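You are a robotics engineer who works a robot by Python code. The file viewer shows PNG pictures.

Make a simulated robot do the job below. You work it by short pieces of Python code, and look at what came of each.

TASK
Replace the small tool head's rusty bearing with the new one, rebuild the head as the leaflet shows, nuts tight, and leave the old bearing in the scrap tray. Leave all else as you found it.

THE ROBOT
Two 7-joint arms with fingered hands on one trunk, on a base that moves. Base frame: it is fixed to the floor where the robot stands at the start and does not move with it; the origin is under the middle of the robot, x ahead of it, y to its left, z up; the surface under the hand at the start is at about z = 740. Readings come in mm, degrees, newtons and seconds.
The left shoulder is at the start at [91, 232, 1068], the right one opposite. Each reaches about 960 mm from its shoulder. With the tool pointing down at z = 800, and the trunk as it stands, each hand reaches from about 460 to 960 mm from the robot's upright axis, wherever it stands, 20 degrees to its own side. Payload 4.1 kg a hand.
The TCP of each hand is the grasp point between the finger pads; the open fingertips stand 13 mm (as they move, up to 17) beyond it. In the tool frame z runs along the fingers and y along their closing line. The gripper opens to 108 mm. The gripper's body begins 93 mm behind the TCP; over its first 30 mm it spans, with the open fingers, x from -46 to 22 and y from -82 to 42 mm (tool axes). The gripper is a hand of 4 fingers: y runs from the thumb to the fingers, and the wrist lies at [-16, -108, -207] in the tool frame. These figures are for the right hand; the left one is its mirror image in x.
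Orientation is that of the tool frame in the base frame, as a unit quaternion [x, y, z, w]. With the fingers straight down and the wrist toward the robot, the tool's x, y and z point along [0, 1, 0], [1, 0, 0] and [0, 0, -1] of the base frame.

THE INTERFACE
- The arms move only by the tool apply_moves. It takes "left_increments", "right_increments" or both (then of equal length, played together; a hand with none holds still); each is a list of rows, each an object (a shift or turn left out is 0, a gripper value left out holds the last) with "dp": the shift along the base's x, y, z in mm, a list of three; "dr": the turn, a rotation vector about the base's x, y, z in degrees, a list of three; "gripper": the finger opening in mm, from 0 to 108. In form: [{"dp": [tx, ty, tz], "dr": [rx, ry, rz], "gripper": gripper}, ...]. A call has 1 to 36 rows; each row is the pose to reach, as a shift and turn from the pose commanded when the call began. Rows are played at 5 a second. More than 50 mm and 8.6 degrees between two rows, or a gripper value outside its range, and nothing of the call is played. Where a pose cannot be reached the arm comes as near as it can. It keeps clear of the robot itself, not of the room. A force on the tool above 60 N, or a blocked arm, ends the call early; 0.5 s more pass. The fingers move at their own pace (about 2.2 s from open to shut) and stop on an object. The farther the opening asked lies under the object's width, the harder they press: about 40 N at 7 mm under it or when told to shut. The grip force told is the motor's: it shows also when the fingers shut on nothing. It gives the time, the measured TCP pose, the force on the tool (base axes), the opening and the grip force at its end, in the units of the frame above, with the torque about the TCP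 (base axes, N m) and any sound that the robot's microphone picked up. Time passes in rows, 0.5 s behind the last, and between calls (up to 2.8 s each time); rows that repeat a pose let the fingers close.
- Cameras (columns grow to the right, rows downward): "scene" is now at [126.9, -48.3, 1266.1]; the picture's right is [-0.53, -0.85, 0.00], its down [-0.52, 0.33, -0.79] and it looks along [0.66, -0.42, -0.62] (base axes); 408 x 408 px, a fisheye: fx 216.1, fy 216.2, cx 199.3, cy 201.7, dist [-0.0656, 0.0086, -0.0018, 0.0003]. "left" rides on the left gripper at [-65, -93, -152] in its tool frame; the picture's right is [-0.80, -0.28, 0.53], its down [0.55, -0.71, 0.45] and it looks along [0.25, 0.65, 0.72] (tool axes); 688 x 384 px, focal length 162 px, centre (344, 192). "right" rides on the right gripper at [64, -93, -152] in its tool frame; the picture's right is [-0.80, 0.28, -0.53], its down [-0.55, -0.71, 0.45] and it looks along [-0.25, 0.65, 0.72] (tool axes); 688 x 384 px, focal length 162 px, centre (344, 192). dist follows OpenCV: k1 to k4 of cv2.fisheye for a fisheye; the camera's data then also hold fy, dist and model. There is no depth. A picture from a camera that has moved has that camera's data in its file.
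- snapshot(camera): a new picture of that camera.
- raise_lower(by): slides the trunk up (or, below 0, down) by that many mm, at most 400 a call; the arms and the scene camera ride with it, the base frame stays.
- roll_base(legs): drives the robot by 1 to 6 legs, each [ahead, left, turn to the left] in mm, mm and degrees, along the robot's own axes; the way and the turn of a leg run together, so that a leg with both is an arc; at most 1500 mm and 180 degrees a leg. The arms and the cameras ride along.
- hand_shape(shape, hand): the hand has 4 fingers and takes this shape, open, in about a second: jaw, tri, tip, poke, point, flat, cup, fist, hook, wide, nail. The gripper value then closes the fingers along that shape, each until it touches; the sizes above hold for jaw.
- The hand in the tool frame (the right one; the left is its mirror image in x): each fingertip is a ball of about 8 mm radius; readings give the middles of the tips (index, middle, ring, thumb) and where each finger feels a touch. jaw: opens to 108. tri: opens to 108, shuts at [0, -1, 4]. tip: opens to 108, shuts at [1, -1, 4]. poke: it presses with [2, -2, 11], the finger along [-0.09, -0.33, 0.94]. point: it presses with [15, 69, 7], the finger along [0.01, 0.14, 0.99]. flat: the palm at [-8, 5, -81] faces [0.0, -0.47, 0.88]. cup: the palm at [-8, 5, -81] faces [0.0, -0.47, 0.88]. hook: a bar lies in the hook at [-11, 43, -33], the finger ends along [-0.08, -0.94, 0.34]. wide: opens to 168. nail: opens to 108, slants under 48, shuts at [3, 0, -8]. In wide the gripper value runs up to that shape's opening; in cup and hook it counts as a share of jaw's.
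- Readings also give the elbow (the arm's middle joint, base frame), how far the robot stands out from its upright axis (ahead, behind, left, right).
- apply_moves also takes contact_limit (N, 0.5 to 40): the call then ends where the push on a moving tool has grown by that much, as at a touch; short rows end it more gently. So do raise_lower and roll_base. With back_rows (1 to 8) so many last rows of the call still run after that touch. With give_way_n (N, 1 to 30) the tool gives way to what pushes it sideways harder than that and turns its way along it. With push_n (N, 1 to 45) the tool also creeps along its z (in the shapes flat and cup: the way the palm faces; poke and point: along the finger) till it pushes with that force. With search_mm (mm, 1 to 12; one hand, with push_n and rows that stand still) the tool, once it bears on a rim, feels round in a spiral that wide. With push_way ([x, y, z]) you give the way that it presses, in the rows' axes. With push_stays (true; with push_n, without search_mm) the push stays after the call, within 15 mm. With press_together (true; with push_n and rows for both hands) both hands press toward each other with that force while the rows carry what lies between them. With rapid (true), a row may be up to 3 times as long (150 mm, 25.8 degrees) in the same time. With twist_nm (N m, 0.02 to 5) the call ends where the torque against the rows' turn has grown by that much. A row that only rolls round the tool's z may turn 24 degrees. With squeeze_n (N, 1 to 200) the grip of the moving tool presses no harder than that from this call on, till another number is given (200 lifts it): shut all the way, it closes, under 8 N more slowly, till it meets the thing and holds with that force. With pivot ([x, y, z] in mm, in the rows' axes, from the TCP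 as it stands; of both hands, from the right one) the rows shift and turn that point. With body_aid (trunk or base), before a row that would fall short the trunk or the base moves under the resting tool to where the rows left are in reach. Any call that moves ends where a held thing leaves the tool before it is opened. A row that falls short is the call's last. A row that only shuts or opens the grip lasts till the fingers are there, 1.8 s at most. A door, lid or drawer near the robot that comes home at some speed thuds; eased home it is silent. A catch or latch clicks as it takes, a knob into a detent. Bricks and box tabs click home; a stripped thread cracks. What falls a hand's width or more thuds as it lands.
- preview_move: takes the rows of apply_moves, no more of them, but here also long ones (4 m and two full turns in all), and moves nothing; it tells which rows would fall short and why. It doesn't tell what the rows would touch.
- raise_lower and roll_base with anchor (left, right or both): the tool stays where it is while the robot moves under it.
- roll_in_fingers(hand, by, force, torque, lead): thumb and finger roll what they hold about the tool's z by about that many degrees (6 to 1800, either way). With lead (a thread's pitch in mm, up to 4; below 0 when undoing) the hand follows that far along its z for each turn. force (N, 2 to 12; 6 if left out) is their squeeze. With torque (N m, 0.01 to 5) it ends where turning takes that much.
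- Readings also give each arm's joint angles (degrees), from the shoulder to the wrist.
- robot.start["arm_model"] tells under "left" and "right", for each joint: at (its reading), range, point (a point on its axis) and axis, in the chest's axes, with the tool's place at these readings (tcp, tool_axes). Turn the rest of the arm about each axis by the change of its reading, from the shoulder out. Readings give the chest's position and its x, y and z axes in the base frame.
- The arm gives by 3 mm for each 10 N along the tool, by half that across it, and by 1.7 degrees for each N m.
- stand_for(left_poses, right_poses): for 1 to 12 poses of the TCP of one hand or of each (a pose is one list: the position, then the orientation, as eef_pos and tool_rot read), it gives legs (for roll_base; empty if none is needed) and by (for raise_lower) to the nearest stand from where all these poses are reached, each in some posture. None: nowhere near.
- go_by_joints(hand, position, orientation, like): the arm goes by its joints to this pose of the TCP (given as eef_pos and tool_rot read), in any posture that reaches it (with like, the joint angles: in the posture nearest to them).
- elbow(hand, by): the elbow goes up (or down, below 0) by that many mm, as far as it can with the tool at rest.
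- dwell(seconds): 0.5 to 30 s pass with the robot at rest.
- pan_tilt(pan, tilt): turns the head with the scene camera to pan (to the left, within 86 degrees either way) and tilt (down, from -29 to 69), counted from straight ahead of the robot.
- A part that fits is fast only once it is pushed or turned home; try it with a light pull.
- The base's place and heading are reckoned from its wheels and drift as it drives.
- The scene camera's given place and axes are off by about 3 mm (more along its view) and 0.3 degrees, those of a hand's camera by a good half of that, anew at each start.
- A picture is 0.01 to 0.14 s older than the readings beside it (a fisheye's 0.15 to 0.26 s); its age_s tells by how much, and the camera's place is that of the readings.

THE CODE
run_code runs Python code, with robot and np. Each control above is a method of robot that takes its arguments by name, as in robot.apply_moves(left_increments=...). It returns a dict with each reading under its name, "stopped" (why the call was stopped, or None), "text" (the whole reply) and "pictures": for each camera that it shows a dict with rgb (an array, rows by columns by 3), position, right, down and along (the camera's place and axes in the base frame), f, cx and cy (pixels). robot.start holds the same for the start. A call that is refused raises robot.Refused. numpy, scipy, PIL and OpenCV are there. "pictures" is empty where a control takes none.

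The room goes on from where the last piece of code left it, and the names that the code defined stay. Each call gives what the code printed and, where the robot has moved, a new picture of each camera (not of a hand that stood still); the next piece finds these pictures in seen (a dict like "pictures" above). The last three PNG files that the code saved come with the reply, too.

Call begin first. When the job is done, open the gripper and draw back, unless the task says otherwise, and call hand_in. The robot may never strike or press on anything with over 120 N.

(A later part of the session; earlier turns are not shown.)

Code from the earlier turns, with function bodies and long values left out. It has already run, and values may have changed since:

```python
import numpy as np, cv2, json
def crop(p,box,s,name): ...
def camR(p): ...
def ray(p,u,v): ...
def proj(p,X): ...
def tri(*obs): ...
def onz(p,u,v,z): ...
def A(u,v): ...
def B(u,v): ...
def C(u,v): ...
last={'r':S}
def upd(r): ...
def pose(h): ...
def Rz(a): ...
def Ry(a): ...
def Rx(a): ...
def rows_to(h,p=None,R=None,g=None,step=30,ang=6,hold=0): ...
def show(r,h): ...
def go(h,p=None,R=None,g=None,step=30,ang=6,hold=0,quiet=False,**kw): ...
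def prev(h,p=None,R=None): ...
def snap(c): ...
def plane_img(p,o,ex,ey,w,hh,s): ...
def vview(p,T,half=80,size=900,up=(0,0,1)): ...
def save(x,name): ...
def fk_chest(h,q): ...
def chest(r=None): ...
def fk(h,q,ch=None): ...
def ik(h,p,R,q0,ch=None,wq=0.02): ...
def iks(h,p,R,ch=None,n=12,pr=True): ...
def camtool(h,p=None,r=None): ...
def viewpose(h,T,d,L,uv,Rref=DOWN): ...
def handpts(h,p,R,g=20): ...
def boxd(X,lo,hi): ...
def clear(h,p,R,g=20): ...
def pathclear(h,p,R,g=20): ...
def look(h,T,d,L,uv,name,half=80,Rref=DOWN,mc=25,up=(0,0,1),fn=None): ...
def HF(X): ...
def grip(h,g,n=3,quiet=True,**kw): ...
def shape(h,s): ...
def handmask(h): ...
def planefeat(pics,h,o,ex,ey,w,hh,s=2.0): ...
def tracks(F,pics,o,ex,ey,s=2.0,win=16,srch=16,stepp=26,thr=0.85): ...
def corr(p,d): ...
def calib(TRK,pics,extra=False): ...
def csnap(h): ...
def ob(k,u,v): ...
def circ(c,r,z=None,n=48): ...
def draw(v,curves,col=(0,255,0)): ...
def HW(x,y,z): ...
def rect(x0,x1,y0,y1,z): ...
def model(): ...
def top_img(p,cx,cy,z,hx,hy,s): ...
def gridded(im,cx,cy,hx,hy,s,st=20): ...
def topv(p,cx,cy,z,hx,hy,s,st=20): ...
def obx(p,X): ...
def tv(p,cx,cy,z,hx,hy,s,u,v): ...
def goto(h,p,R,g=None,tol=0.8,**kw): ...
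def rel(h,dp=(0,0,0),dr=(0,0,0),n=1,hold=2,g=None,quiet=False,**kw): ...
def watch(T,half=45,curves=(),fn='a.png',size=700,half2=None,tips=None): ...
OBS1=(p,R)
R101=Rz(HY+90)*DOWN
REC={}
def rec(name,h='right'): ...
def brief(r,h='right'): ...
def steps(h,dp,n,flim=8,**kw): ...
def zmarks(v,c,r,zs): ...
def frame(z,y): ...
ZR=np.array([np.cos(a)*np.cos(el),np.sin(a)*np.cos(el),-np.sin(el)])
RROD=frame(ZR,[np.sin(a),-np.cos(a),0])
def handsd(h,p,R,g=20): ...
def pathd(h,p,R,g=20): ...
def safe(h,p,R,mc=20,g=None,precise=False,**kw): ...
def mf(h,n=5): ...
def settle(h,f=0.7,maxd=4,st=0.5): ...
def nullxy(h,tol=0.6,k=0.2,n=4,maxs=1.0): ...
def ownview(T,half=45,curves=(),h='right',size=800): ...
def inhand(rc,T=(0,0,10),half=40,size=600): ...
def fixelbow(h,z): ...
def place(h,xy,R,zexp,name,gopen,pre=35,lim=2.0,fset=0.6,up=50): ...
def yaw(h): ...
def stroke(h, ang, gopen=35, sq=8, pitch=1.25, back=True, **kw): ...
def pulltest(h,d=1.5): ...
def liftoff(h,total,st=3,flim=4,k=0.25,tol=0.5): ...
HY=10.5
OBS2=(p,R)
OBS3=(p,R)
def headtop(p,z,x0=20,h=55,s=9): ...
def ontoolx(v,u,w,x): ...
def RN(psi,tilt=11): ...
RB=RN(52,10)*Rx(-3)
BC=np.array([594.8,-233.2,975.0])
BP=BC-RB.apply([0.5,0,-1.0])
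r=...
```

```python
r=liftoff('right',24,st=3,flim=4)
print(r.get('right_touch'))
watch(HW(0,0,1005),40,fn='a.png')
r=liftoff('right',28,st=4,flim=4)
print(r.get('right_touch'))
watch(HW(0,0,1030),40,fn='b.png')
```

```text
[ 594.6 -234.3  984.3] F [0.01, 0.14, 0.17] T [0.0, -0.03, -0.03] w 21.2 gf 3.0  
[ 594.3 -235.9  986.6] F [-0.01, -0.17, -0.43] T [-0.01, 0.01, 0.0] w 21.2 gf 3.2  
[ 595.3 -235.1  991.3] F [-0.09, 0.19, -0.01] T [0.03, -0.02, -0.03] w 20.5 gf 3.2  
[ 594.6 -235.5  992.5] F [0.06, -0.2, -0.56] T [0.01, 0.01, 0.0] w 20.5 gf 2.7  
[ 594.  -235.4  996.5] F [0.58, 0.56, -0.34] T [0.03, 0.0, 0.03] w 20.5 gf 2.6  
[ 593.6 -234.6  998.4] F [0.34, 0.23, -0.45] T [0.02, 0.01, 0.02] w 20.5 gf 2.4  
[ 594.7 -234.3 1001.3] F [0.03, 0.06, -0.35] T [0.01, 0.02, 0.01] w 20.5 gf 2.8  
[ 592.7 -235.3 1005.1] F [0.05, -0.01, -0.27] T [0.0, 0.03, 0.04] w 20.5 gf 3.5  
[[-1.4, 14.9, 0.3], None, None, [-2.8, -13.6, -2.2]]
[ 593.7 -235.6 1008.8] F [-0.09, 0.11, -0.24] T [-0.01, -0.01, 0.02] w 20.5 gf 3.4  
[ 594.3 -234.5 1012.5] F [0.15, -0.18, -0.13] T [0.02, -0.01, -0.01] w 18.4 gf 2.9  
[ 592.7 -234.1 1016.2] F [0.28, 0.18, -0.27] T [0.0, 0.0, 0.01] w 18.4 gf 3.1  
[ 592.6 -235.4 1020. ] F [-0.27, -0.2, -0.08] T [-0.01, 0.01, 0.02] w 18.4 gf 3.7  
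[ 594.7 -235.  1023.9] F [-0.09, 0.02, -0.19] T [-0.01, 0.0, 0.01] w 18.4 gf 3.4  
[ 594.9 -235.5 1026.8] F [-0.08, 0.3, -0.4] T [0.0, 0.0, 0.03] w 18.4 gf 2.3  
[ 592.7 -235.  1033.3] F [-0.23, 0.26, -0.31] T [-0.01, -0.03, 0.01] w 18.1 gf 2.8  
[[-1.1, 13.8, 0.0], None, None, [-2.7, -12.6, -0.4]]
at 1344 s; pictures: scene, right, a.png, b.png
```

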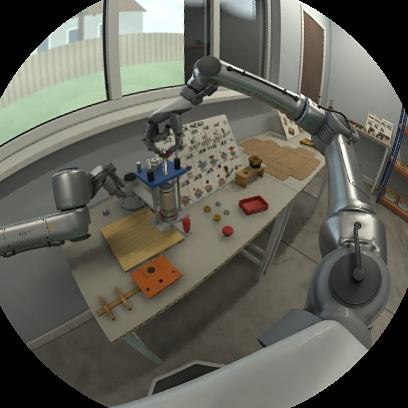

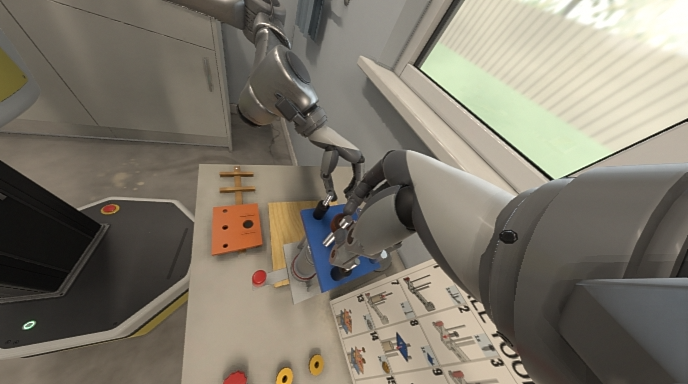

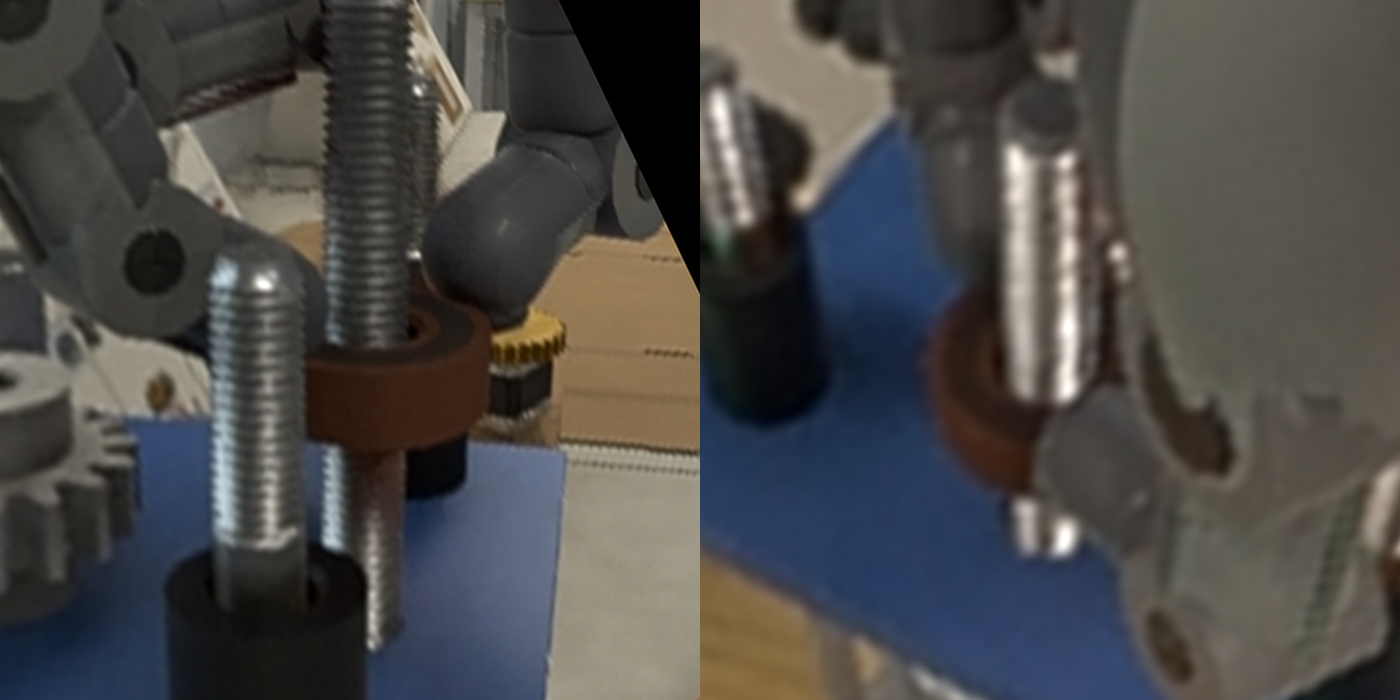

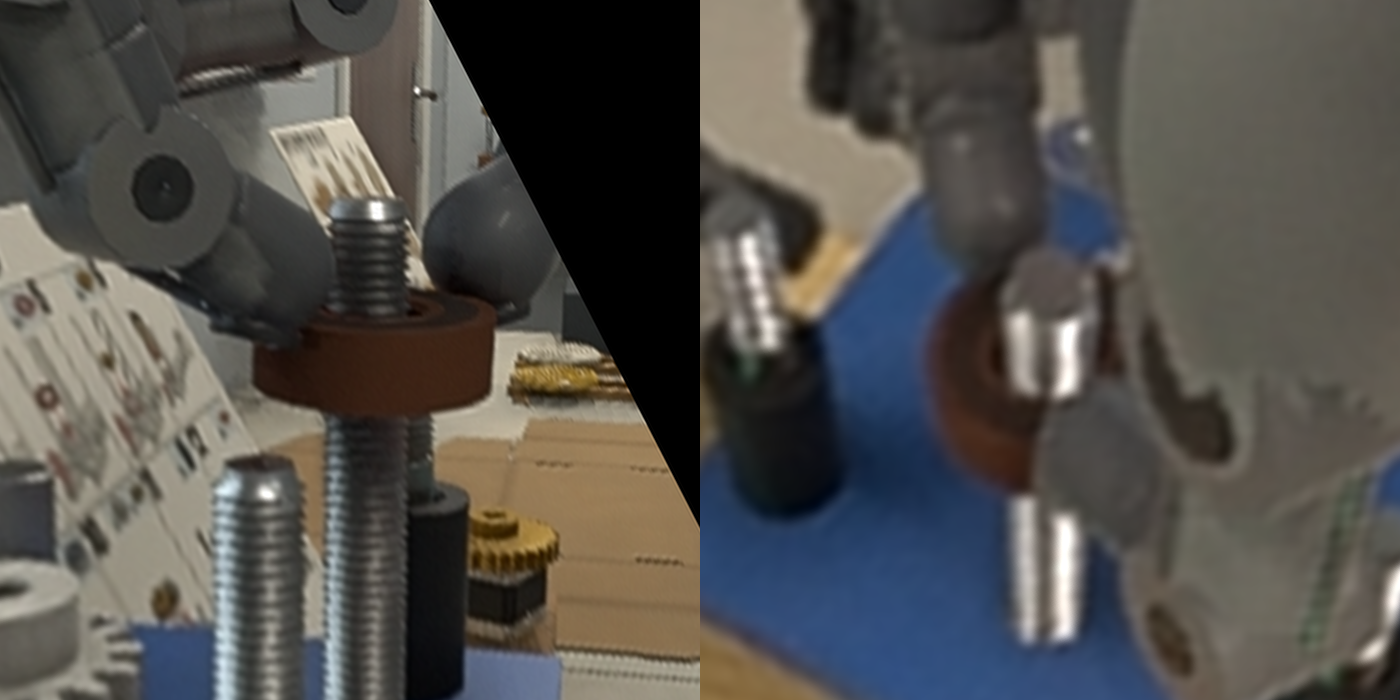

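```python
r=rel('right',(0,0,7),n=3,hold=2,quiet=True); brief(r)
piv=(np.array([594.6,-233.6,1036])-pose('right')[0]).tolist(); print(piv)
r=rel('right',dr=(0,0,33),n=11,hold=3,contact_limit=3); print(r.get('right_touch'))
watch(HW(0,0,1035),40,fn='a.png')
safe('left',[620,-40,980],pose('left')[1],mc=15)
shape('left','tip'); grip('left',20)
safe('left',[540,-60,1040],RROD)
safe('left',HW(0,0,1024)-110*ZR,RROD,mc=5)
goto('left',HW(0,0,1024)-60*ZR,RROD,contact_limit=3)
watch(HW(-15,0,1035),60,tips='left',fn='b.png')
```

```text
[ 593.4 -235.8 1040.6] F [-0.02, -0.31, -0.26] T [0.02, 0.0, 0.0] w 18.1 gf 2.2  
[1.2000000000000455, 2.200000000000017, -4.599999999999909]
right pos [ 593.9 -234.8 1038.7] rv [10.5  6.1 94.9] F [0.3, -0.4, -0.2] T [0.0, 0.03, -0.02] w 17.7 gf 3.0 stop None t 1348.8
    left_mean force: [-0.13, 0.15, -0.12] | right_mean force: [-0.28, -0.3, -0.17] | right_touch: [[-0.7, 13.9, -0.5], -, -, [-2.8, -13.1, -0.3]] | right joints allow a turn about the tool's z of: [240.0, -40.0]
[[-0.7, 13.9, -0.5], None, None, [-2.8, -13.1, -0.3]]
left pos [619.1 -38.6 980.2] rv [-31.8 -12.5  -4. ] F [-0.9, 1.5, 0.1] T [0.01, -0.02, 0.01] w 19.5 gf 0.1 stop None t 1350.3
    right_touch: [[-0.8, 13.9, 0.1], -, -, [-2.9, -12.7, -0.5]] | left joints allow a turn about the tool's z of: [360.0, -80.0]
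left pos [ 540.7  -60.9 1039.4] rv [ 60.  -64.5 -77.4] F [0.0, -0.1, -0.3] T [0.0, -0.02, 0.0] w 19.5 gf 0.0 stop None t 1359.2
    right_touch: [[-1.4, 13.1, 0.4], -, -, [-2.9, -12.8, -1.0]] | left joints allow a turn about the tool's z of: [80.0, -160.0]
left pos [ 491.  -226.9 1043.1] rv [ 60.1 -64.7 -76.8] F [-0.7, -0.5, -0.6] T [0.0, 0.03, 0.0] w 19.5 gf 0.1 stop None t 1361.1
    right_touch: [[-0.3, 13.8, 0.3], -, -, [-3.0, -12.6, -1.3]] | left joints allow a turn about the tool's z of: [70.0, -120.0]
left pos [ 537.2 -229.3 1032.5] rv [ 60.1 -64.7 -76.9] F [-0.2, -0.6, 0.7] T [-0.03, -0.01, 0.04] w 19.5 gf 0.0 stop None t 1366.2
    left_mean force: [-0.18, -0.16, -0.27] | right_mean force: [-0.06, -0.19, -0.28] | right_touch: [[-1.1, 14.3, 0.3], -, -, [-2.6, -13.0, -1.7]] | left joints allow a turn about the tool's z of: [60.0, -130.0]
at 1366 s; pictures: scene, right, left, a.png, b.png
```

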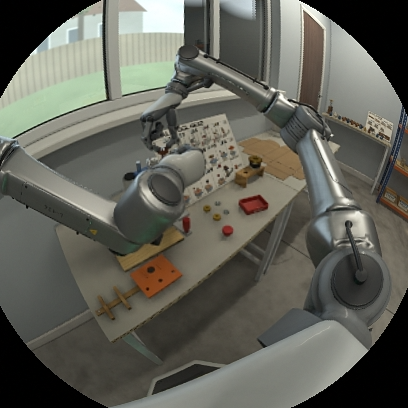

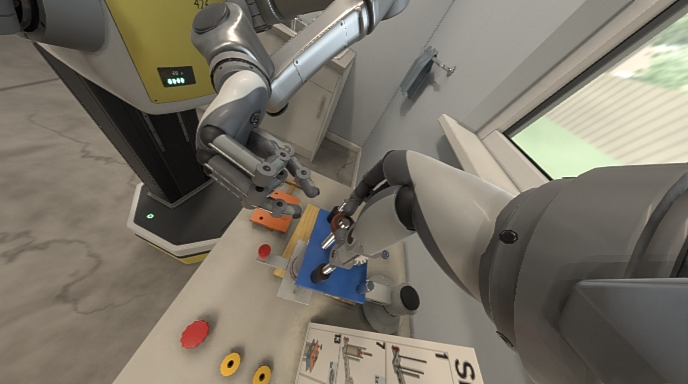

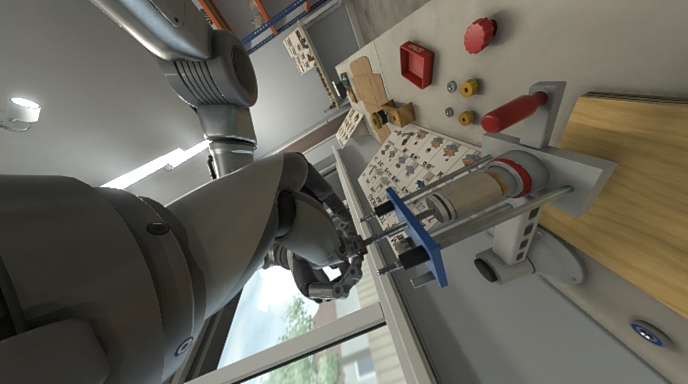

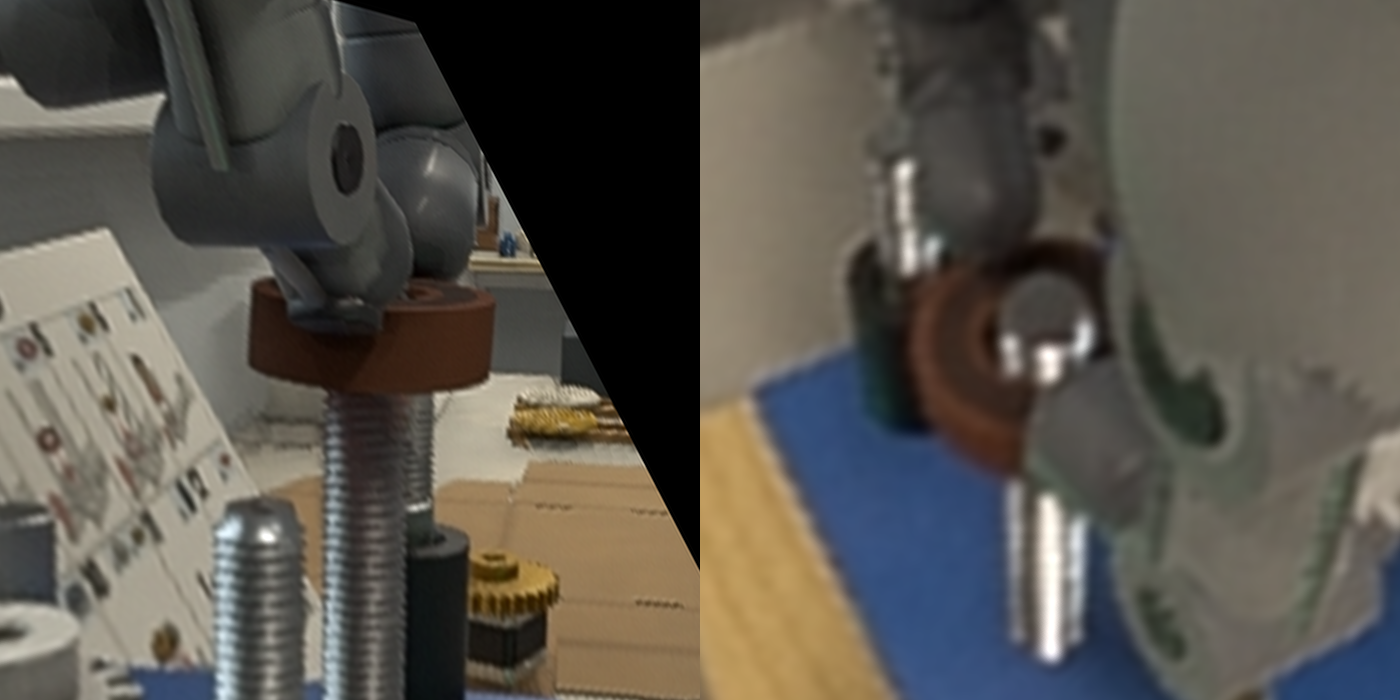

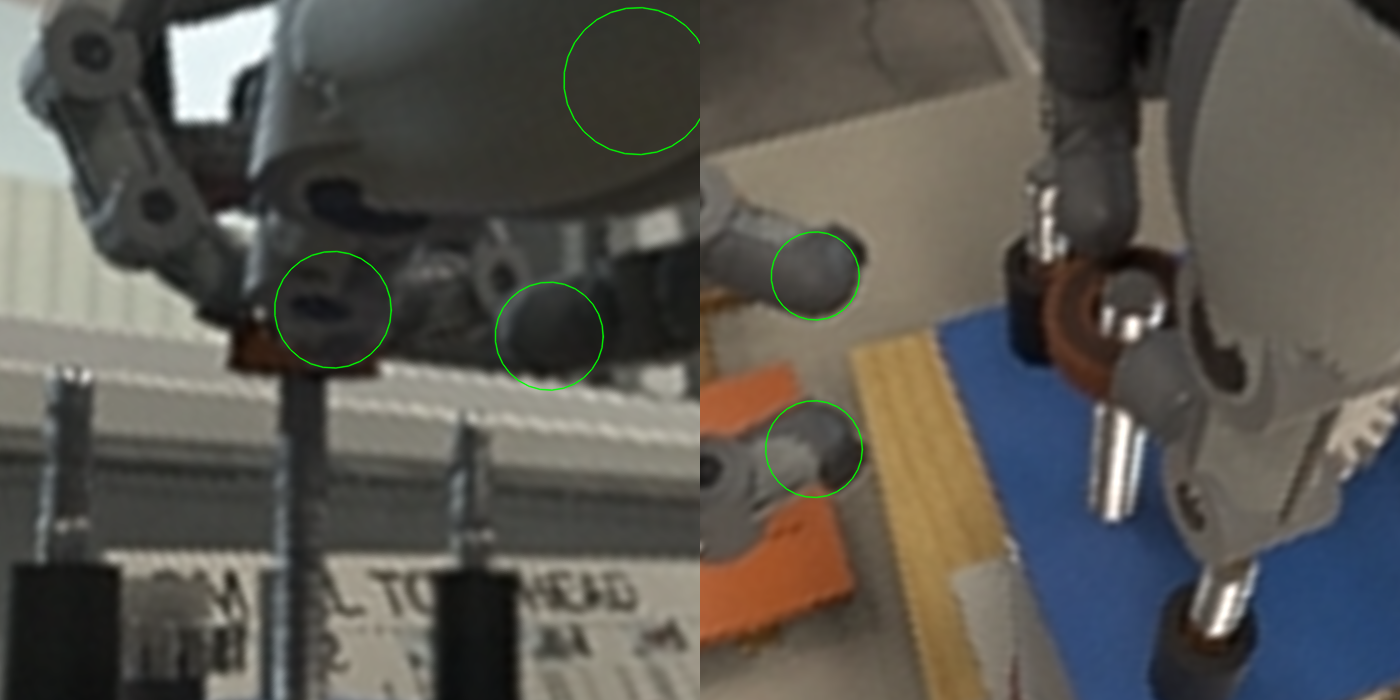

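```python
a=np.radians(HY-2);el=np.radians(8); ZR2=np.array([np.cos(a)*np.cos(el),np.sin(a)*np.cos(el),-np.sin(el)]); RROD2=frame(ZR2,[np.sin(a),-np.cos(a),0])
hz=np.array([np.cos(a),np.sin(a),0])
LP=np.array([595.3,-233.6,1020.5])-3.2*ZR2
goto('left',LP-55*hz,RROD2,g=18,ang=4,contact_limit=3)
print(last['r']['left_joint angles'])
r=rel('left',55*hz,n=14,hold=3,contact_limit=2.5)
if not r['stopped']:
    r=grip('left',0,n=6,quiet=False,squeeze_n=6)
watch(HW(0,0,1030),45)
```

```text
left pos [ 537.9 -242.2 1021.7] rv [ 67.  -57.7 -66.1] F [-0.4, -0.2, -0.3] T [-0.03, 0.0, -0.02] w 17.8 gf 0.0 stop None t 1369.2
    left_mean force: [0.04, -0.05, 0.2] | right_mean force: [-0.11, -0.14, -0.27] | right_touch: [[-1.3, 13.7, -0.3], -, -, [-3.7, -13.7, -1.7]] | left joints allow a turn about the tool's z of: [40.0, -110.0]
[122.0, 12.6, -104.1, 116.5, 18.2, -83.9, 47.5]
left pos [ 591.7 -234.2 1020.4] rv [ 67.  -57.7 -66.1] F [0.6, 0.0, -0.2] T [-0.01, 0.03, 0.01] w 17.8 gf 0.1 stop None t 1373.1
    left_mean force: [0.06, 0.04, -0.31] | right_mean force: [0.07, -0.18, -0.51] | right_touch: [[-0.5, 14.5, -0.4], -, -, [-3.2, -13.1, -1.0]] | left joints allow a turn about the tool's z of: [40.0, -120.0]
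left pos [ 591.8 -233.9 1020.4] rv [ 67.  -57.7 -66.1] F [1.3, 0.7, 0.8] T [0.0, -0.03, -0.01] w 6.9 gf 6.4 stop None t 1375.6
    left_mean force: [0.07, 0.81, 0.21] | left_touch: [[-1.0, 5.3, 2.9], -, -, [-0.9, -4.6, 3.5]] | right_mean force: [0.07, -0.25, -0.09] | right_touch: [[-1.3, 14.5, -0.4], -, -, [-3.3, -13.3, -1.9]] | left joints allow a turn about the tool's z of: [40.0, -120.0]
at 1376 s; pictures: scene, left, a.png
```

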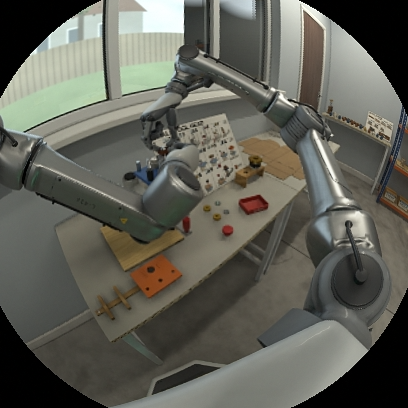

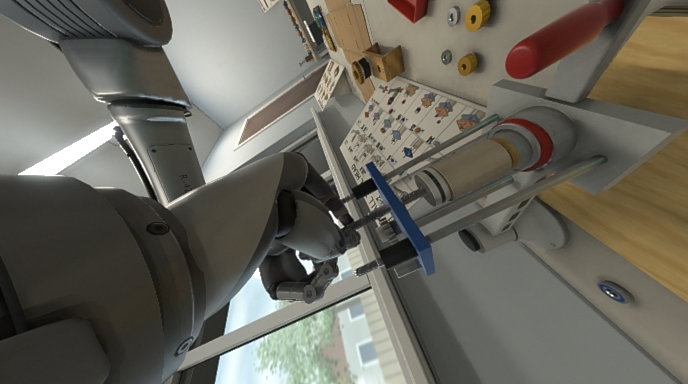

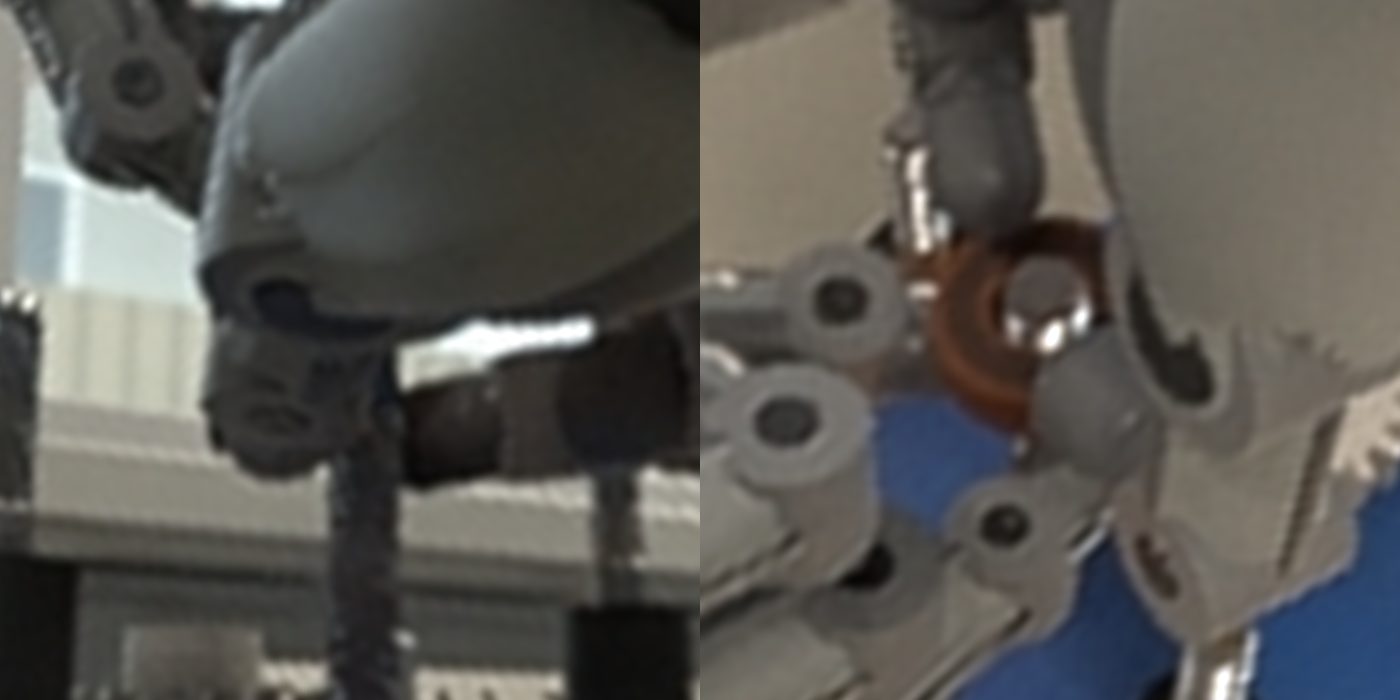

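```python
r=rel('right',(0,0,-6),n=12,hold=2,contact_limit=1.8)
print(mf('right'),last['r'].get('left_touch'),last['r']['left_mean force'])
r=grip('right',32,n=4,quiet=False)
r=rel('right',(0,0,20),n=5,contact_limit=3,quiet=True)
r=rel('right',(0,0,50),n=4,quiet=True)
goto('right',[594.8,-233.6,1110],R101,ang=4)
shape('right','tip'); grip('right',38,n=4)
goto('right',[594.8,-233.6,1062],R101,step=8,contact_limit=3)
watch(HW(0,0,1035),45,curves=[circ([595.3,-233.6,1036],14)],tips='right')
print(last['r']['left_touch'])
```

```text
right pos [ 596.4 -235.6 1033.6] rv [ 9.9  6.1 94.9] F [1.4, 0.1, 0.3] T [0.01, 0.03, 0.0] w 18.3 gf 2.9 stop None t 1378.9
    left_mean force: [-0.07, 0.28, 0.11] | left_touch: [[-1.9, 4.8, 3.2], -, -, [0.9, -7.4, 2.1]] | right_mean force: [0.42, -0.04, 0.46] | right_touch: [[-0.7, 14.1, -0.8], -, -, [-3.2, -13.1, -1.2]] | right joints allow a turn about the tool's z of: [240.0, -40.0]
[0.4 0.1 0.7] [[-0.5, 4.8, 3.1], None, None, [0.7, -6.1, 1.4]] [-0.13, 0.38, -0.18]
right pos [ 596.  -235.5 1033.3] rv [10.   6.  94.9] F [-1.0, -0.7, 0.1] T [0.0, 0.03, 0.03] w 31.0 gf 0.1 stop None t 1382.9
    left_mean force: [0.15, 0.39, -0.11] | left_touch: [[-0.7, 5.4, 3.1], -, -, [-0.2, -4.8, 1.4]] | right_mean force: [-0.22, 0.15, 0.07] | right joints allow a turn about the tool's z of: [240.0, -40.0]
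right pos [ 594.7 -233.6 1110.5] rv [  0.3   0.1 100.9] F [-0.1, 0.2, -0.6] T [-0.02, 0.02, 0.03] w 31.0 gf 0.1 stop None t 1388.3
    left_mean force: [0.58, 0.14, 0.38] | left_touch: [[-0.4, 5.3, 1.5], -, -, [-0.2, -5.0, 2.5]] | right_mean force: [-0.11, 0.07, -0.15] | right joints allow a turn about the tool's z of: [250.0, -40.0]
right pos [ 594.2 -233.5 1061.5] rv [ -0.3   0.1 101. ] F [0.1, 0.1, -0.8] T [-0.03, 0.0, -0.01] w 38.4 gf 0.0 stop None t 1395.1
    left_mean force: [0.41, 0.28, 0.31] | left_touch: [[-1.3, 4.3, 1.9], -, -, [-1.2, -4.6, 1.8]] | right_mean force: [-0.49, 0.11, -0.1] | right joints allow a turn about the tool's z of: [250.0, -110.0]
[[-1.3, 4.3, 1.9], None, None, [-1.2, -4.6, 1.8]]
at 1395 s; pictures: scene, right, a.png
```

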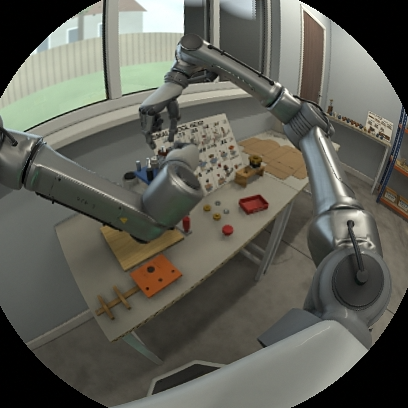

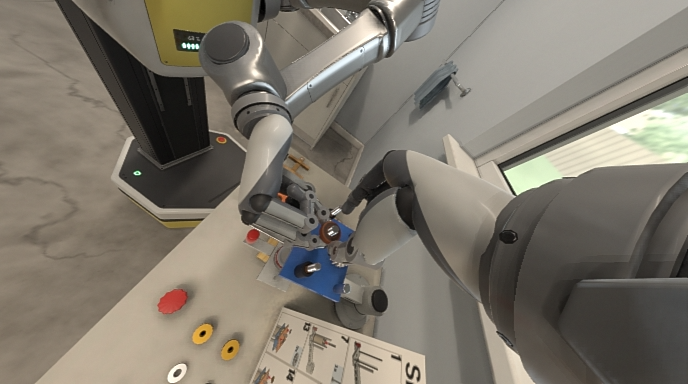

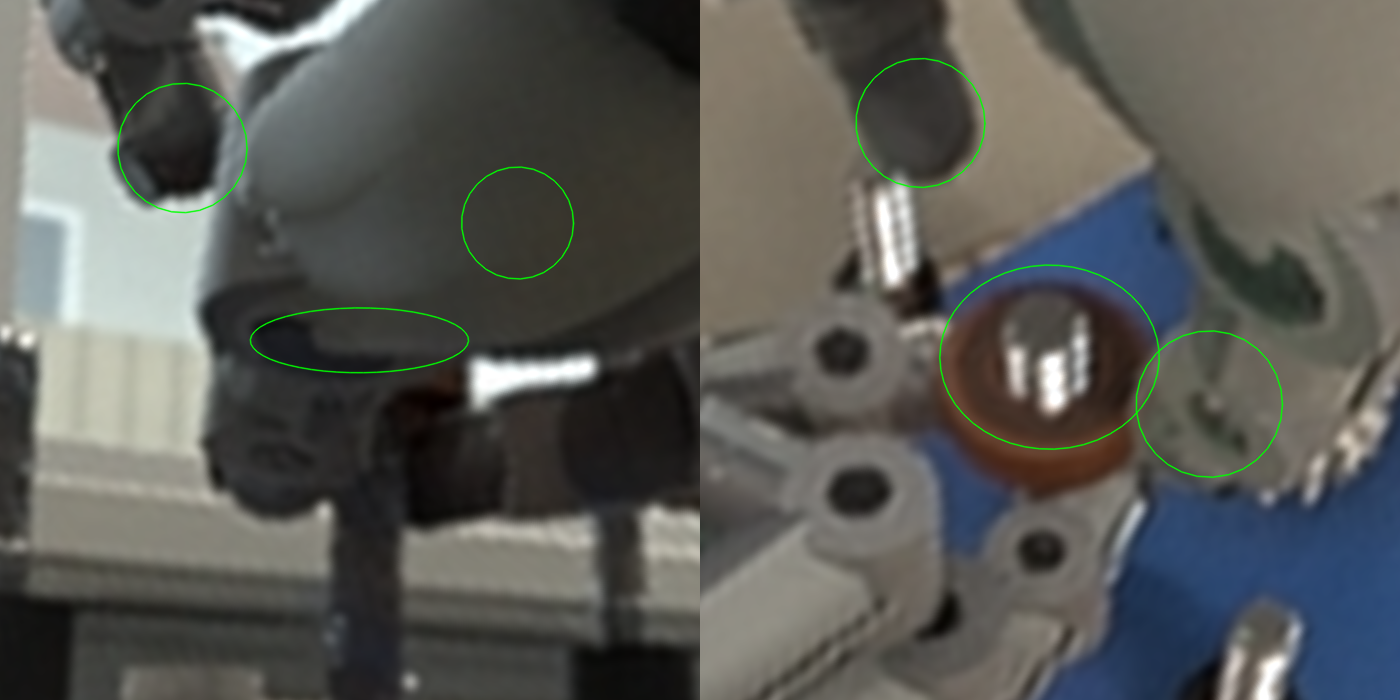

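```python
r=rel('right',(0.3,-0.5,-27.2),n=18,hold=3,contact_limit=2.0)
r=grip('right',0,n=8,quiet=False,squeeze_n=7)
print(r['right_fingertips'])
for i in range(3):
    r=rel('right',(0,0,2),hold=3,quiet=True); brief(r); print('    ',r.get('right_touch'),r['left_mean force'])
watch(HW(0,0,1035),45)
```

```text
right pos [ 594.9 -234.6 1035.1] rv [ -0.3   0.1 101. ] F [0.6, -0.5, 0.4] T [0.02, -0.01, -0.04] w 38.4 gf 0.2 stop None t 1399.8
    left_mean force: [0.34, -0.1, 0.42] | left_touch: [[-0.3, 5.9, 1.9], -, -, [-0.9, -5.1, 2.5]] | right_mean force: [-0.17, -0.02, -0.09] | right joints allow a turn about the tool's z of: [250.0, -120.0]
right pos [ 595.1 -233.5 1036.4] rv [ -0.1  -0.3 100.9] F [0.6, 2.5, 2.5] T [0.07, 0.0, -0.01] w 16.8 gf 7.5 stop None t 1403.2
    left_mean force: [0.96, -1.17, 0.33] | left_touch: [[-1.3, 6.0, 1.9], -, -, [1.5, -11.0, 1.5]] | right_mean force: [-0.33, 2.07, 1.26] | right_touch: [[0.2, 15.0, 8.9], -, -, [1.4, -14.5, 2.8]] | right joints allow a turn about the tool's z of: [250.0, -120.0]
[[-0.3, 19.0, 6.2], [-8.8, -2.7, -63.0], [-27.3, -4.3, -71.2], [-1.6, -21.7, 2.7]]
[ 595.8 -233.  1037.1] F [0.31, 3.43, 0.39] T [0.07, -0.03, -0.01] w 16.8 gf 6.7  
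     [[1.5, 16.3, 9.7], None, None, [0.5, -15.0, 2.3]] [0.36, -2.07, 0.46]
[ 595.  -234.  1037.6] F [0.89, 3.56, 0.12] T [0.05, 0.02, -0.06] w 16.8 gf 7.0  
     [[2.9, 15.3, 9.3], None, None, [0.5, -15.9, 4.0]] [0.44, -2.77, 0.15]
[ 593.7 -234.1 1040.5] F [0.55, 1.87, 0.59] T [0.02, 0.01, -0.04] w 17.0 gf 6.8  
     [[1.8, 12.9, 7.6], None, None, [1.3, -15.4, 3.2]] [0.05, -1.4, 0.43]
at 1407 s; pictures: scene, right, a.png
```

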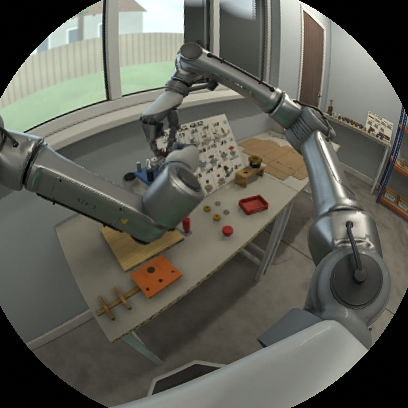

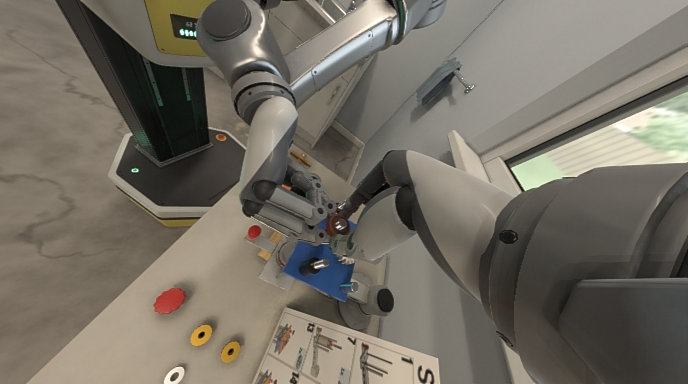

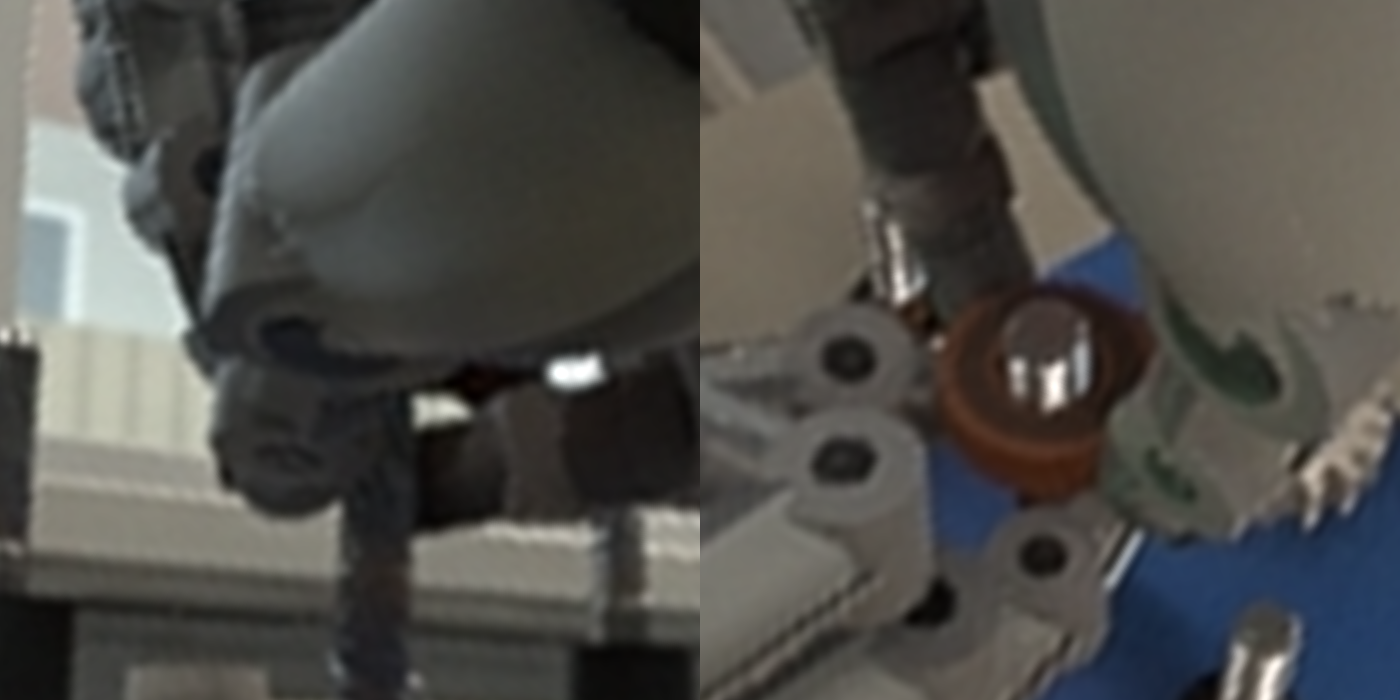

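```python
print(pose('right')[0],pose('left')[0])
watch([594.5,-233.5,1035],half=45)
print(OBS1,OBS2,OBS3)
print(list(REC))
```

```text
[ 593.7 -234.1 1040.5] [ 591.5 -234.4 1020.6]
(array([ 670.1, -127.2,  949.3]), Rotation.from_matrix(array([[ 0.2,  1. ,  0.2],
                            [ 0.8,  0. , -0.6],
                            [-0.6,  0.3, -0.7]]))) (array([ 665.5, -347.2,  933.9]), Rotation.from_matrix(array([[-0.2,  1. ,  0.2],
                            [ 0.8,  0. ,  0.6],
                            [ 0.6,  0.3, -0.8]]))) (array([ 663.1, -113.4,  921. ]), Rotation.from_matrix(array([[ 0.1,  1. ,  0.2],
                            [ 0.9, -0. , -0.5],
                            [-0.5,  0.2, -0.8]])))
['knob_seat', 'knob_free', 'knob_table', 'motor_seat', 'motor_mid', 'motor_free', 'motor_stand', 'nutR_seat', 'nutR_table', 'nutL_seat', 'nutL_free', 'nutL_table', 'washL_seat', 'washL_free', 'washL_table', 'washR_seat', 'washR_free', 'washR_table', 'plate_seat', 'plate_16', 'plate_32', 'plate_free', 'plate_rack', 'gear_seat', 'gear_16', 'gear_46', 'gear_free', 'gear_stand', 'gear_stand_open', 'brg_seat']
at 1407 s; pictures: a.png
```

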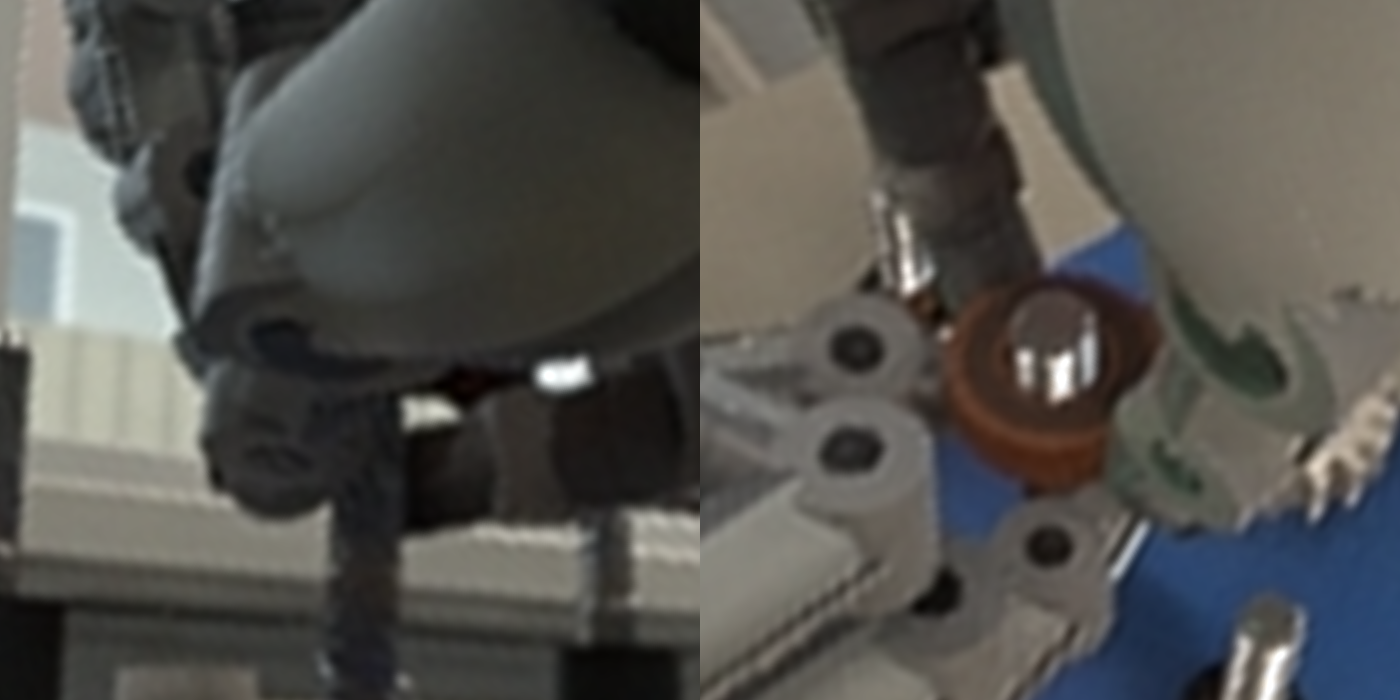

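```python
r=rel('right',(0,0,2.5),n=2,hold=4)
print(r['text'])
watch([594.5,-233.5,1035],half=45)
```

```text
right pos [ 596.2 -233.9 1044. ] rv [ -0.3   0.1 101. ] F [-0.7, 1.7, -0.8] T [0.0, -0.02, 0.0] w 17.5 gf 7.3 stop None t 1408.8
    left_mean force: [0.39, -1.0, 1.42] | left_touch: [[-2.3, 5.6, 2.5], -, -, [-1.5, -3.6, 2.3]] | right_mean force: [0.0, 0.92, -0.61] | right_touch: [[2.3, 12.2, 4.8], -, -, [1.0, -15.3, 3.1]] | right joints allow a turn about the tool's z of: [250.0, -120.0]
time_s: 1408.8
left_eef_pos: [591.6, -234.4, 1020.6]
left_tool_rot: [0.751, 0.056, 0.656, -0.049]
left_ft_force: [0.7, -1.3, 1.0]
left_mean force: [0.39, -1.0, 1.42]
left_wrist_torque: [0.0, -0.01, 0.0]
left_gripper_width: 5.6
left_gripper_force: 5.3
left_shape: tip
left_fingertips: [[-2.0, 10.5, 4.2], [9.4, -2.8, -63.2], [26.7, -4.0, -70.8], [-0.9, -10.0, 2.8]]
left_touch: [[-2.3, 5.6, 2.5], -, -, [-1.5, -3.6, 2.3]]
left_joint angles: [119.4, 15.5, -106.7, 110.7, 14.3, -76.0, 46.1]
left_elbow: [425.7, 137.6, 1228.3]
right_eef_pos: [596.2, -233.9, 1044.0]
right_tool_rot: [-0.096, 0.995, -0.002, 0.001]
right_ft_force: [-0.7, 1.7, -0.8]
right_mean force: [0.0, 0.92, -0.61]
right_wrist_torque: [0.0, -0.02, 0.0]
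right_gripper_width: 17.5
right_gripper_force: 7.3
right_shape: tip
right_fingertips: [[0.8, 14.7, 5.4], [-8.8, -2.7, -63.0], [-27.3, -4.3, -71.2], [-1.6, -21.7, 2.7]]
right_touch: [[2.3, 12.2, 4.8], -, -, [1.0, -15.3, 3.1]]
right_joint angles: [82.3, 67.0, -45.3, 93.4, 129.1, -92.0, -45.4]
right_elbow: [356.2, -502.0, 1126.9]
right joints allow a turn about the tool's z of: [250.0, -120.0]
trunk travel left (down, up): [-545.0, 395.0]
robot x, y, heading: [2.7, 5.3, -0.1]
stands out: [685.0, 289.0, 307.0, 585.0]
chest position: [4.8, -1.9, 1039.9]
chest axes: [[1.0, 0.0, -0.0043], [0.0, 1.0, 0.002], [0.0043, -0.002, 1.0]]
head pan, tilt: [-32.3, 38.0]
at 1409 s; pictures: scene, a.png
```

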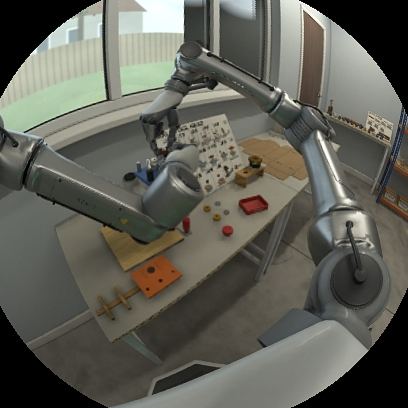

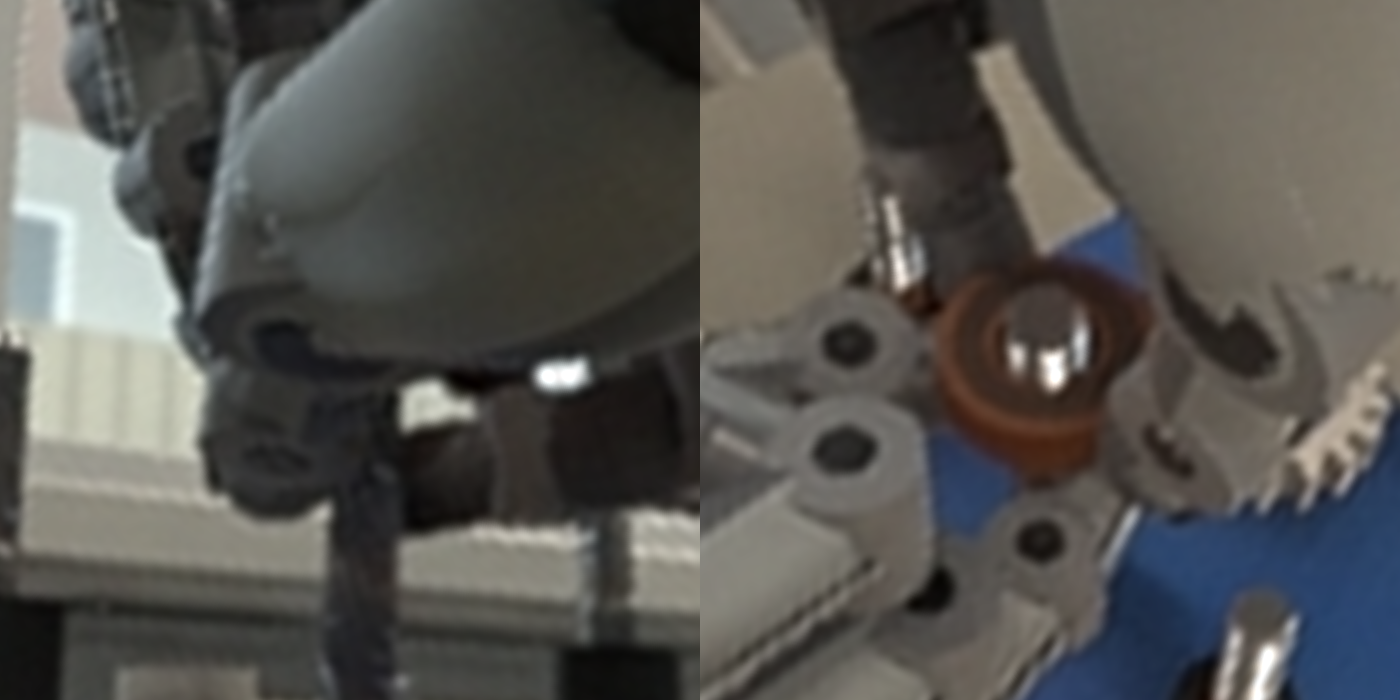

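```python
r=liftoff('right',21,st=3,flim=4)
print(r['right_touch'],r['right_fingertips'])
watch([594.5,-233.5,1050],half=45)
```

```text
[ 595.  -233.7 1046.7] F [-0.08, 0.76, -0.38] T [0.02, 0.02, 0.04] w 17.5 gf 6.7  
[ 595.2 -234.9 1047.8] F [0.04, 0.63, -0.13] T [0.01, 0.01, 0.02] w 17.0 gf 6.6  
[ 596.  -233.4 1050.5] F [-0.31, 0.36, -0.24] T [0.0, -0.03, 0.01] w 16.1 gf 7.0  
[ 595.3 -234.6 1053.8] F [0.21, 0.45, -0.79] T [0.02, 0.01, -0.03] w 16.1 gf 6.4  
[ 594.1 -233.1 1059. ] F [-0.04, 0.3, -0.01] T [0.03, -0.01, 0.0] w 16.1 gf 6.8  
[ 594.4 -235.8 1061.7] F [0.05, 0.07, -0.35] T [-0.01, 0.03, -0.02] w 16.1 gf 7.0  
[ 594.1 -234.2 1065. ] F [-0.08, -0.21, -0.25] T [0.01, 0.03, 0.02] w 16.5 gf 7.2  
[[2.3, 11.2, 4.8], None, None, [0.8, -16.8, 3.7]] [[0.5, 15.7, 5.3], [-8.8, -2.7, -63.0], [-27.3, -4.3, -71.2], [-0.7, -21.8, 3.0]]
at 1419 s; pictures: scene, right, a.png
```

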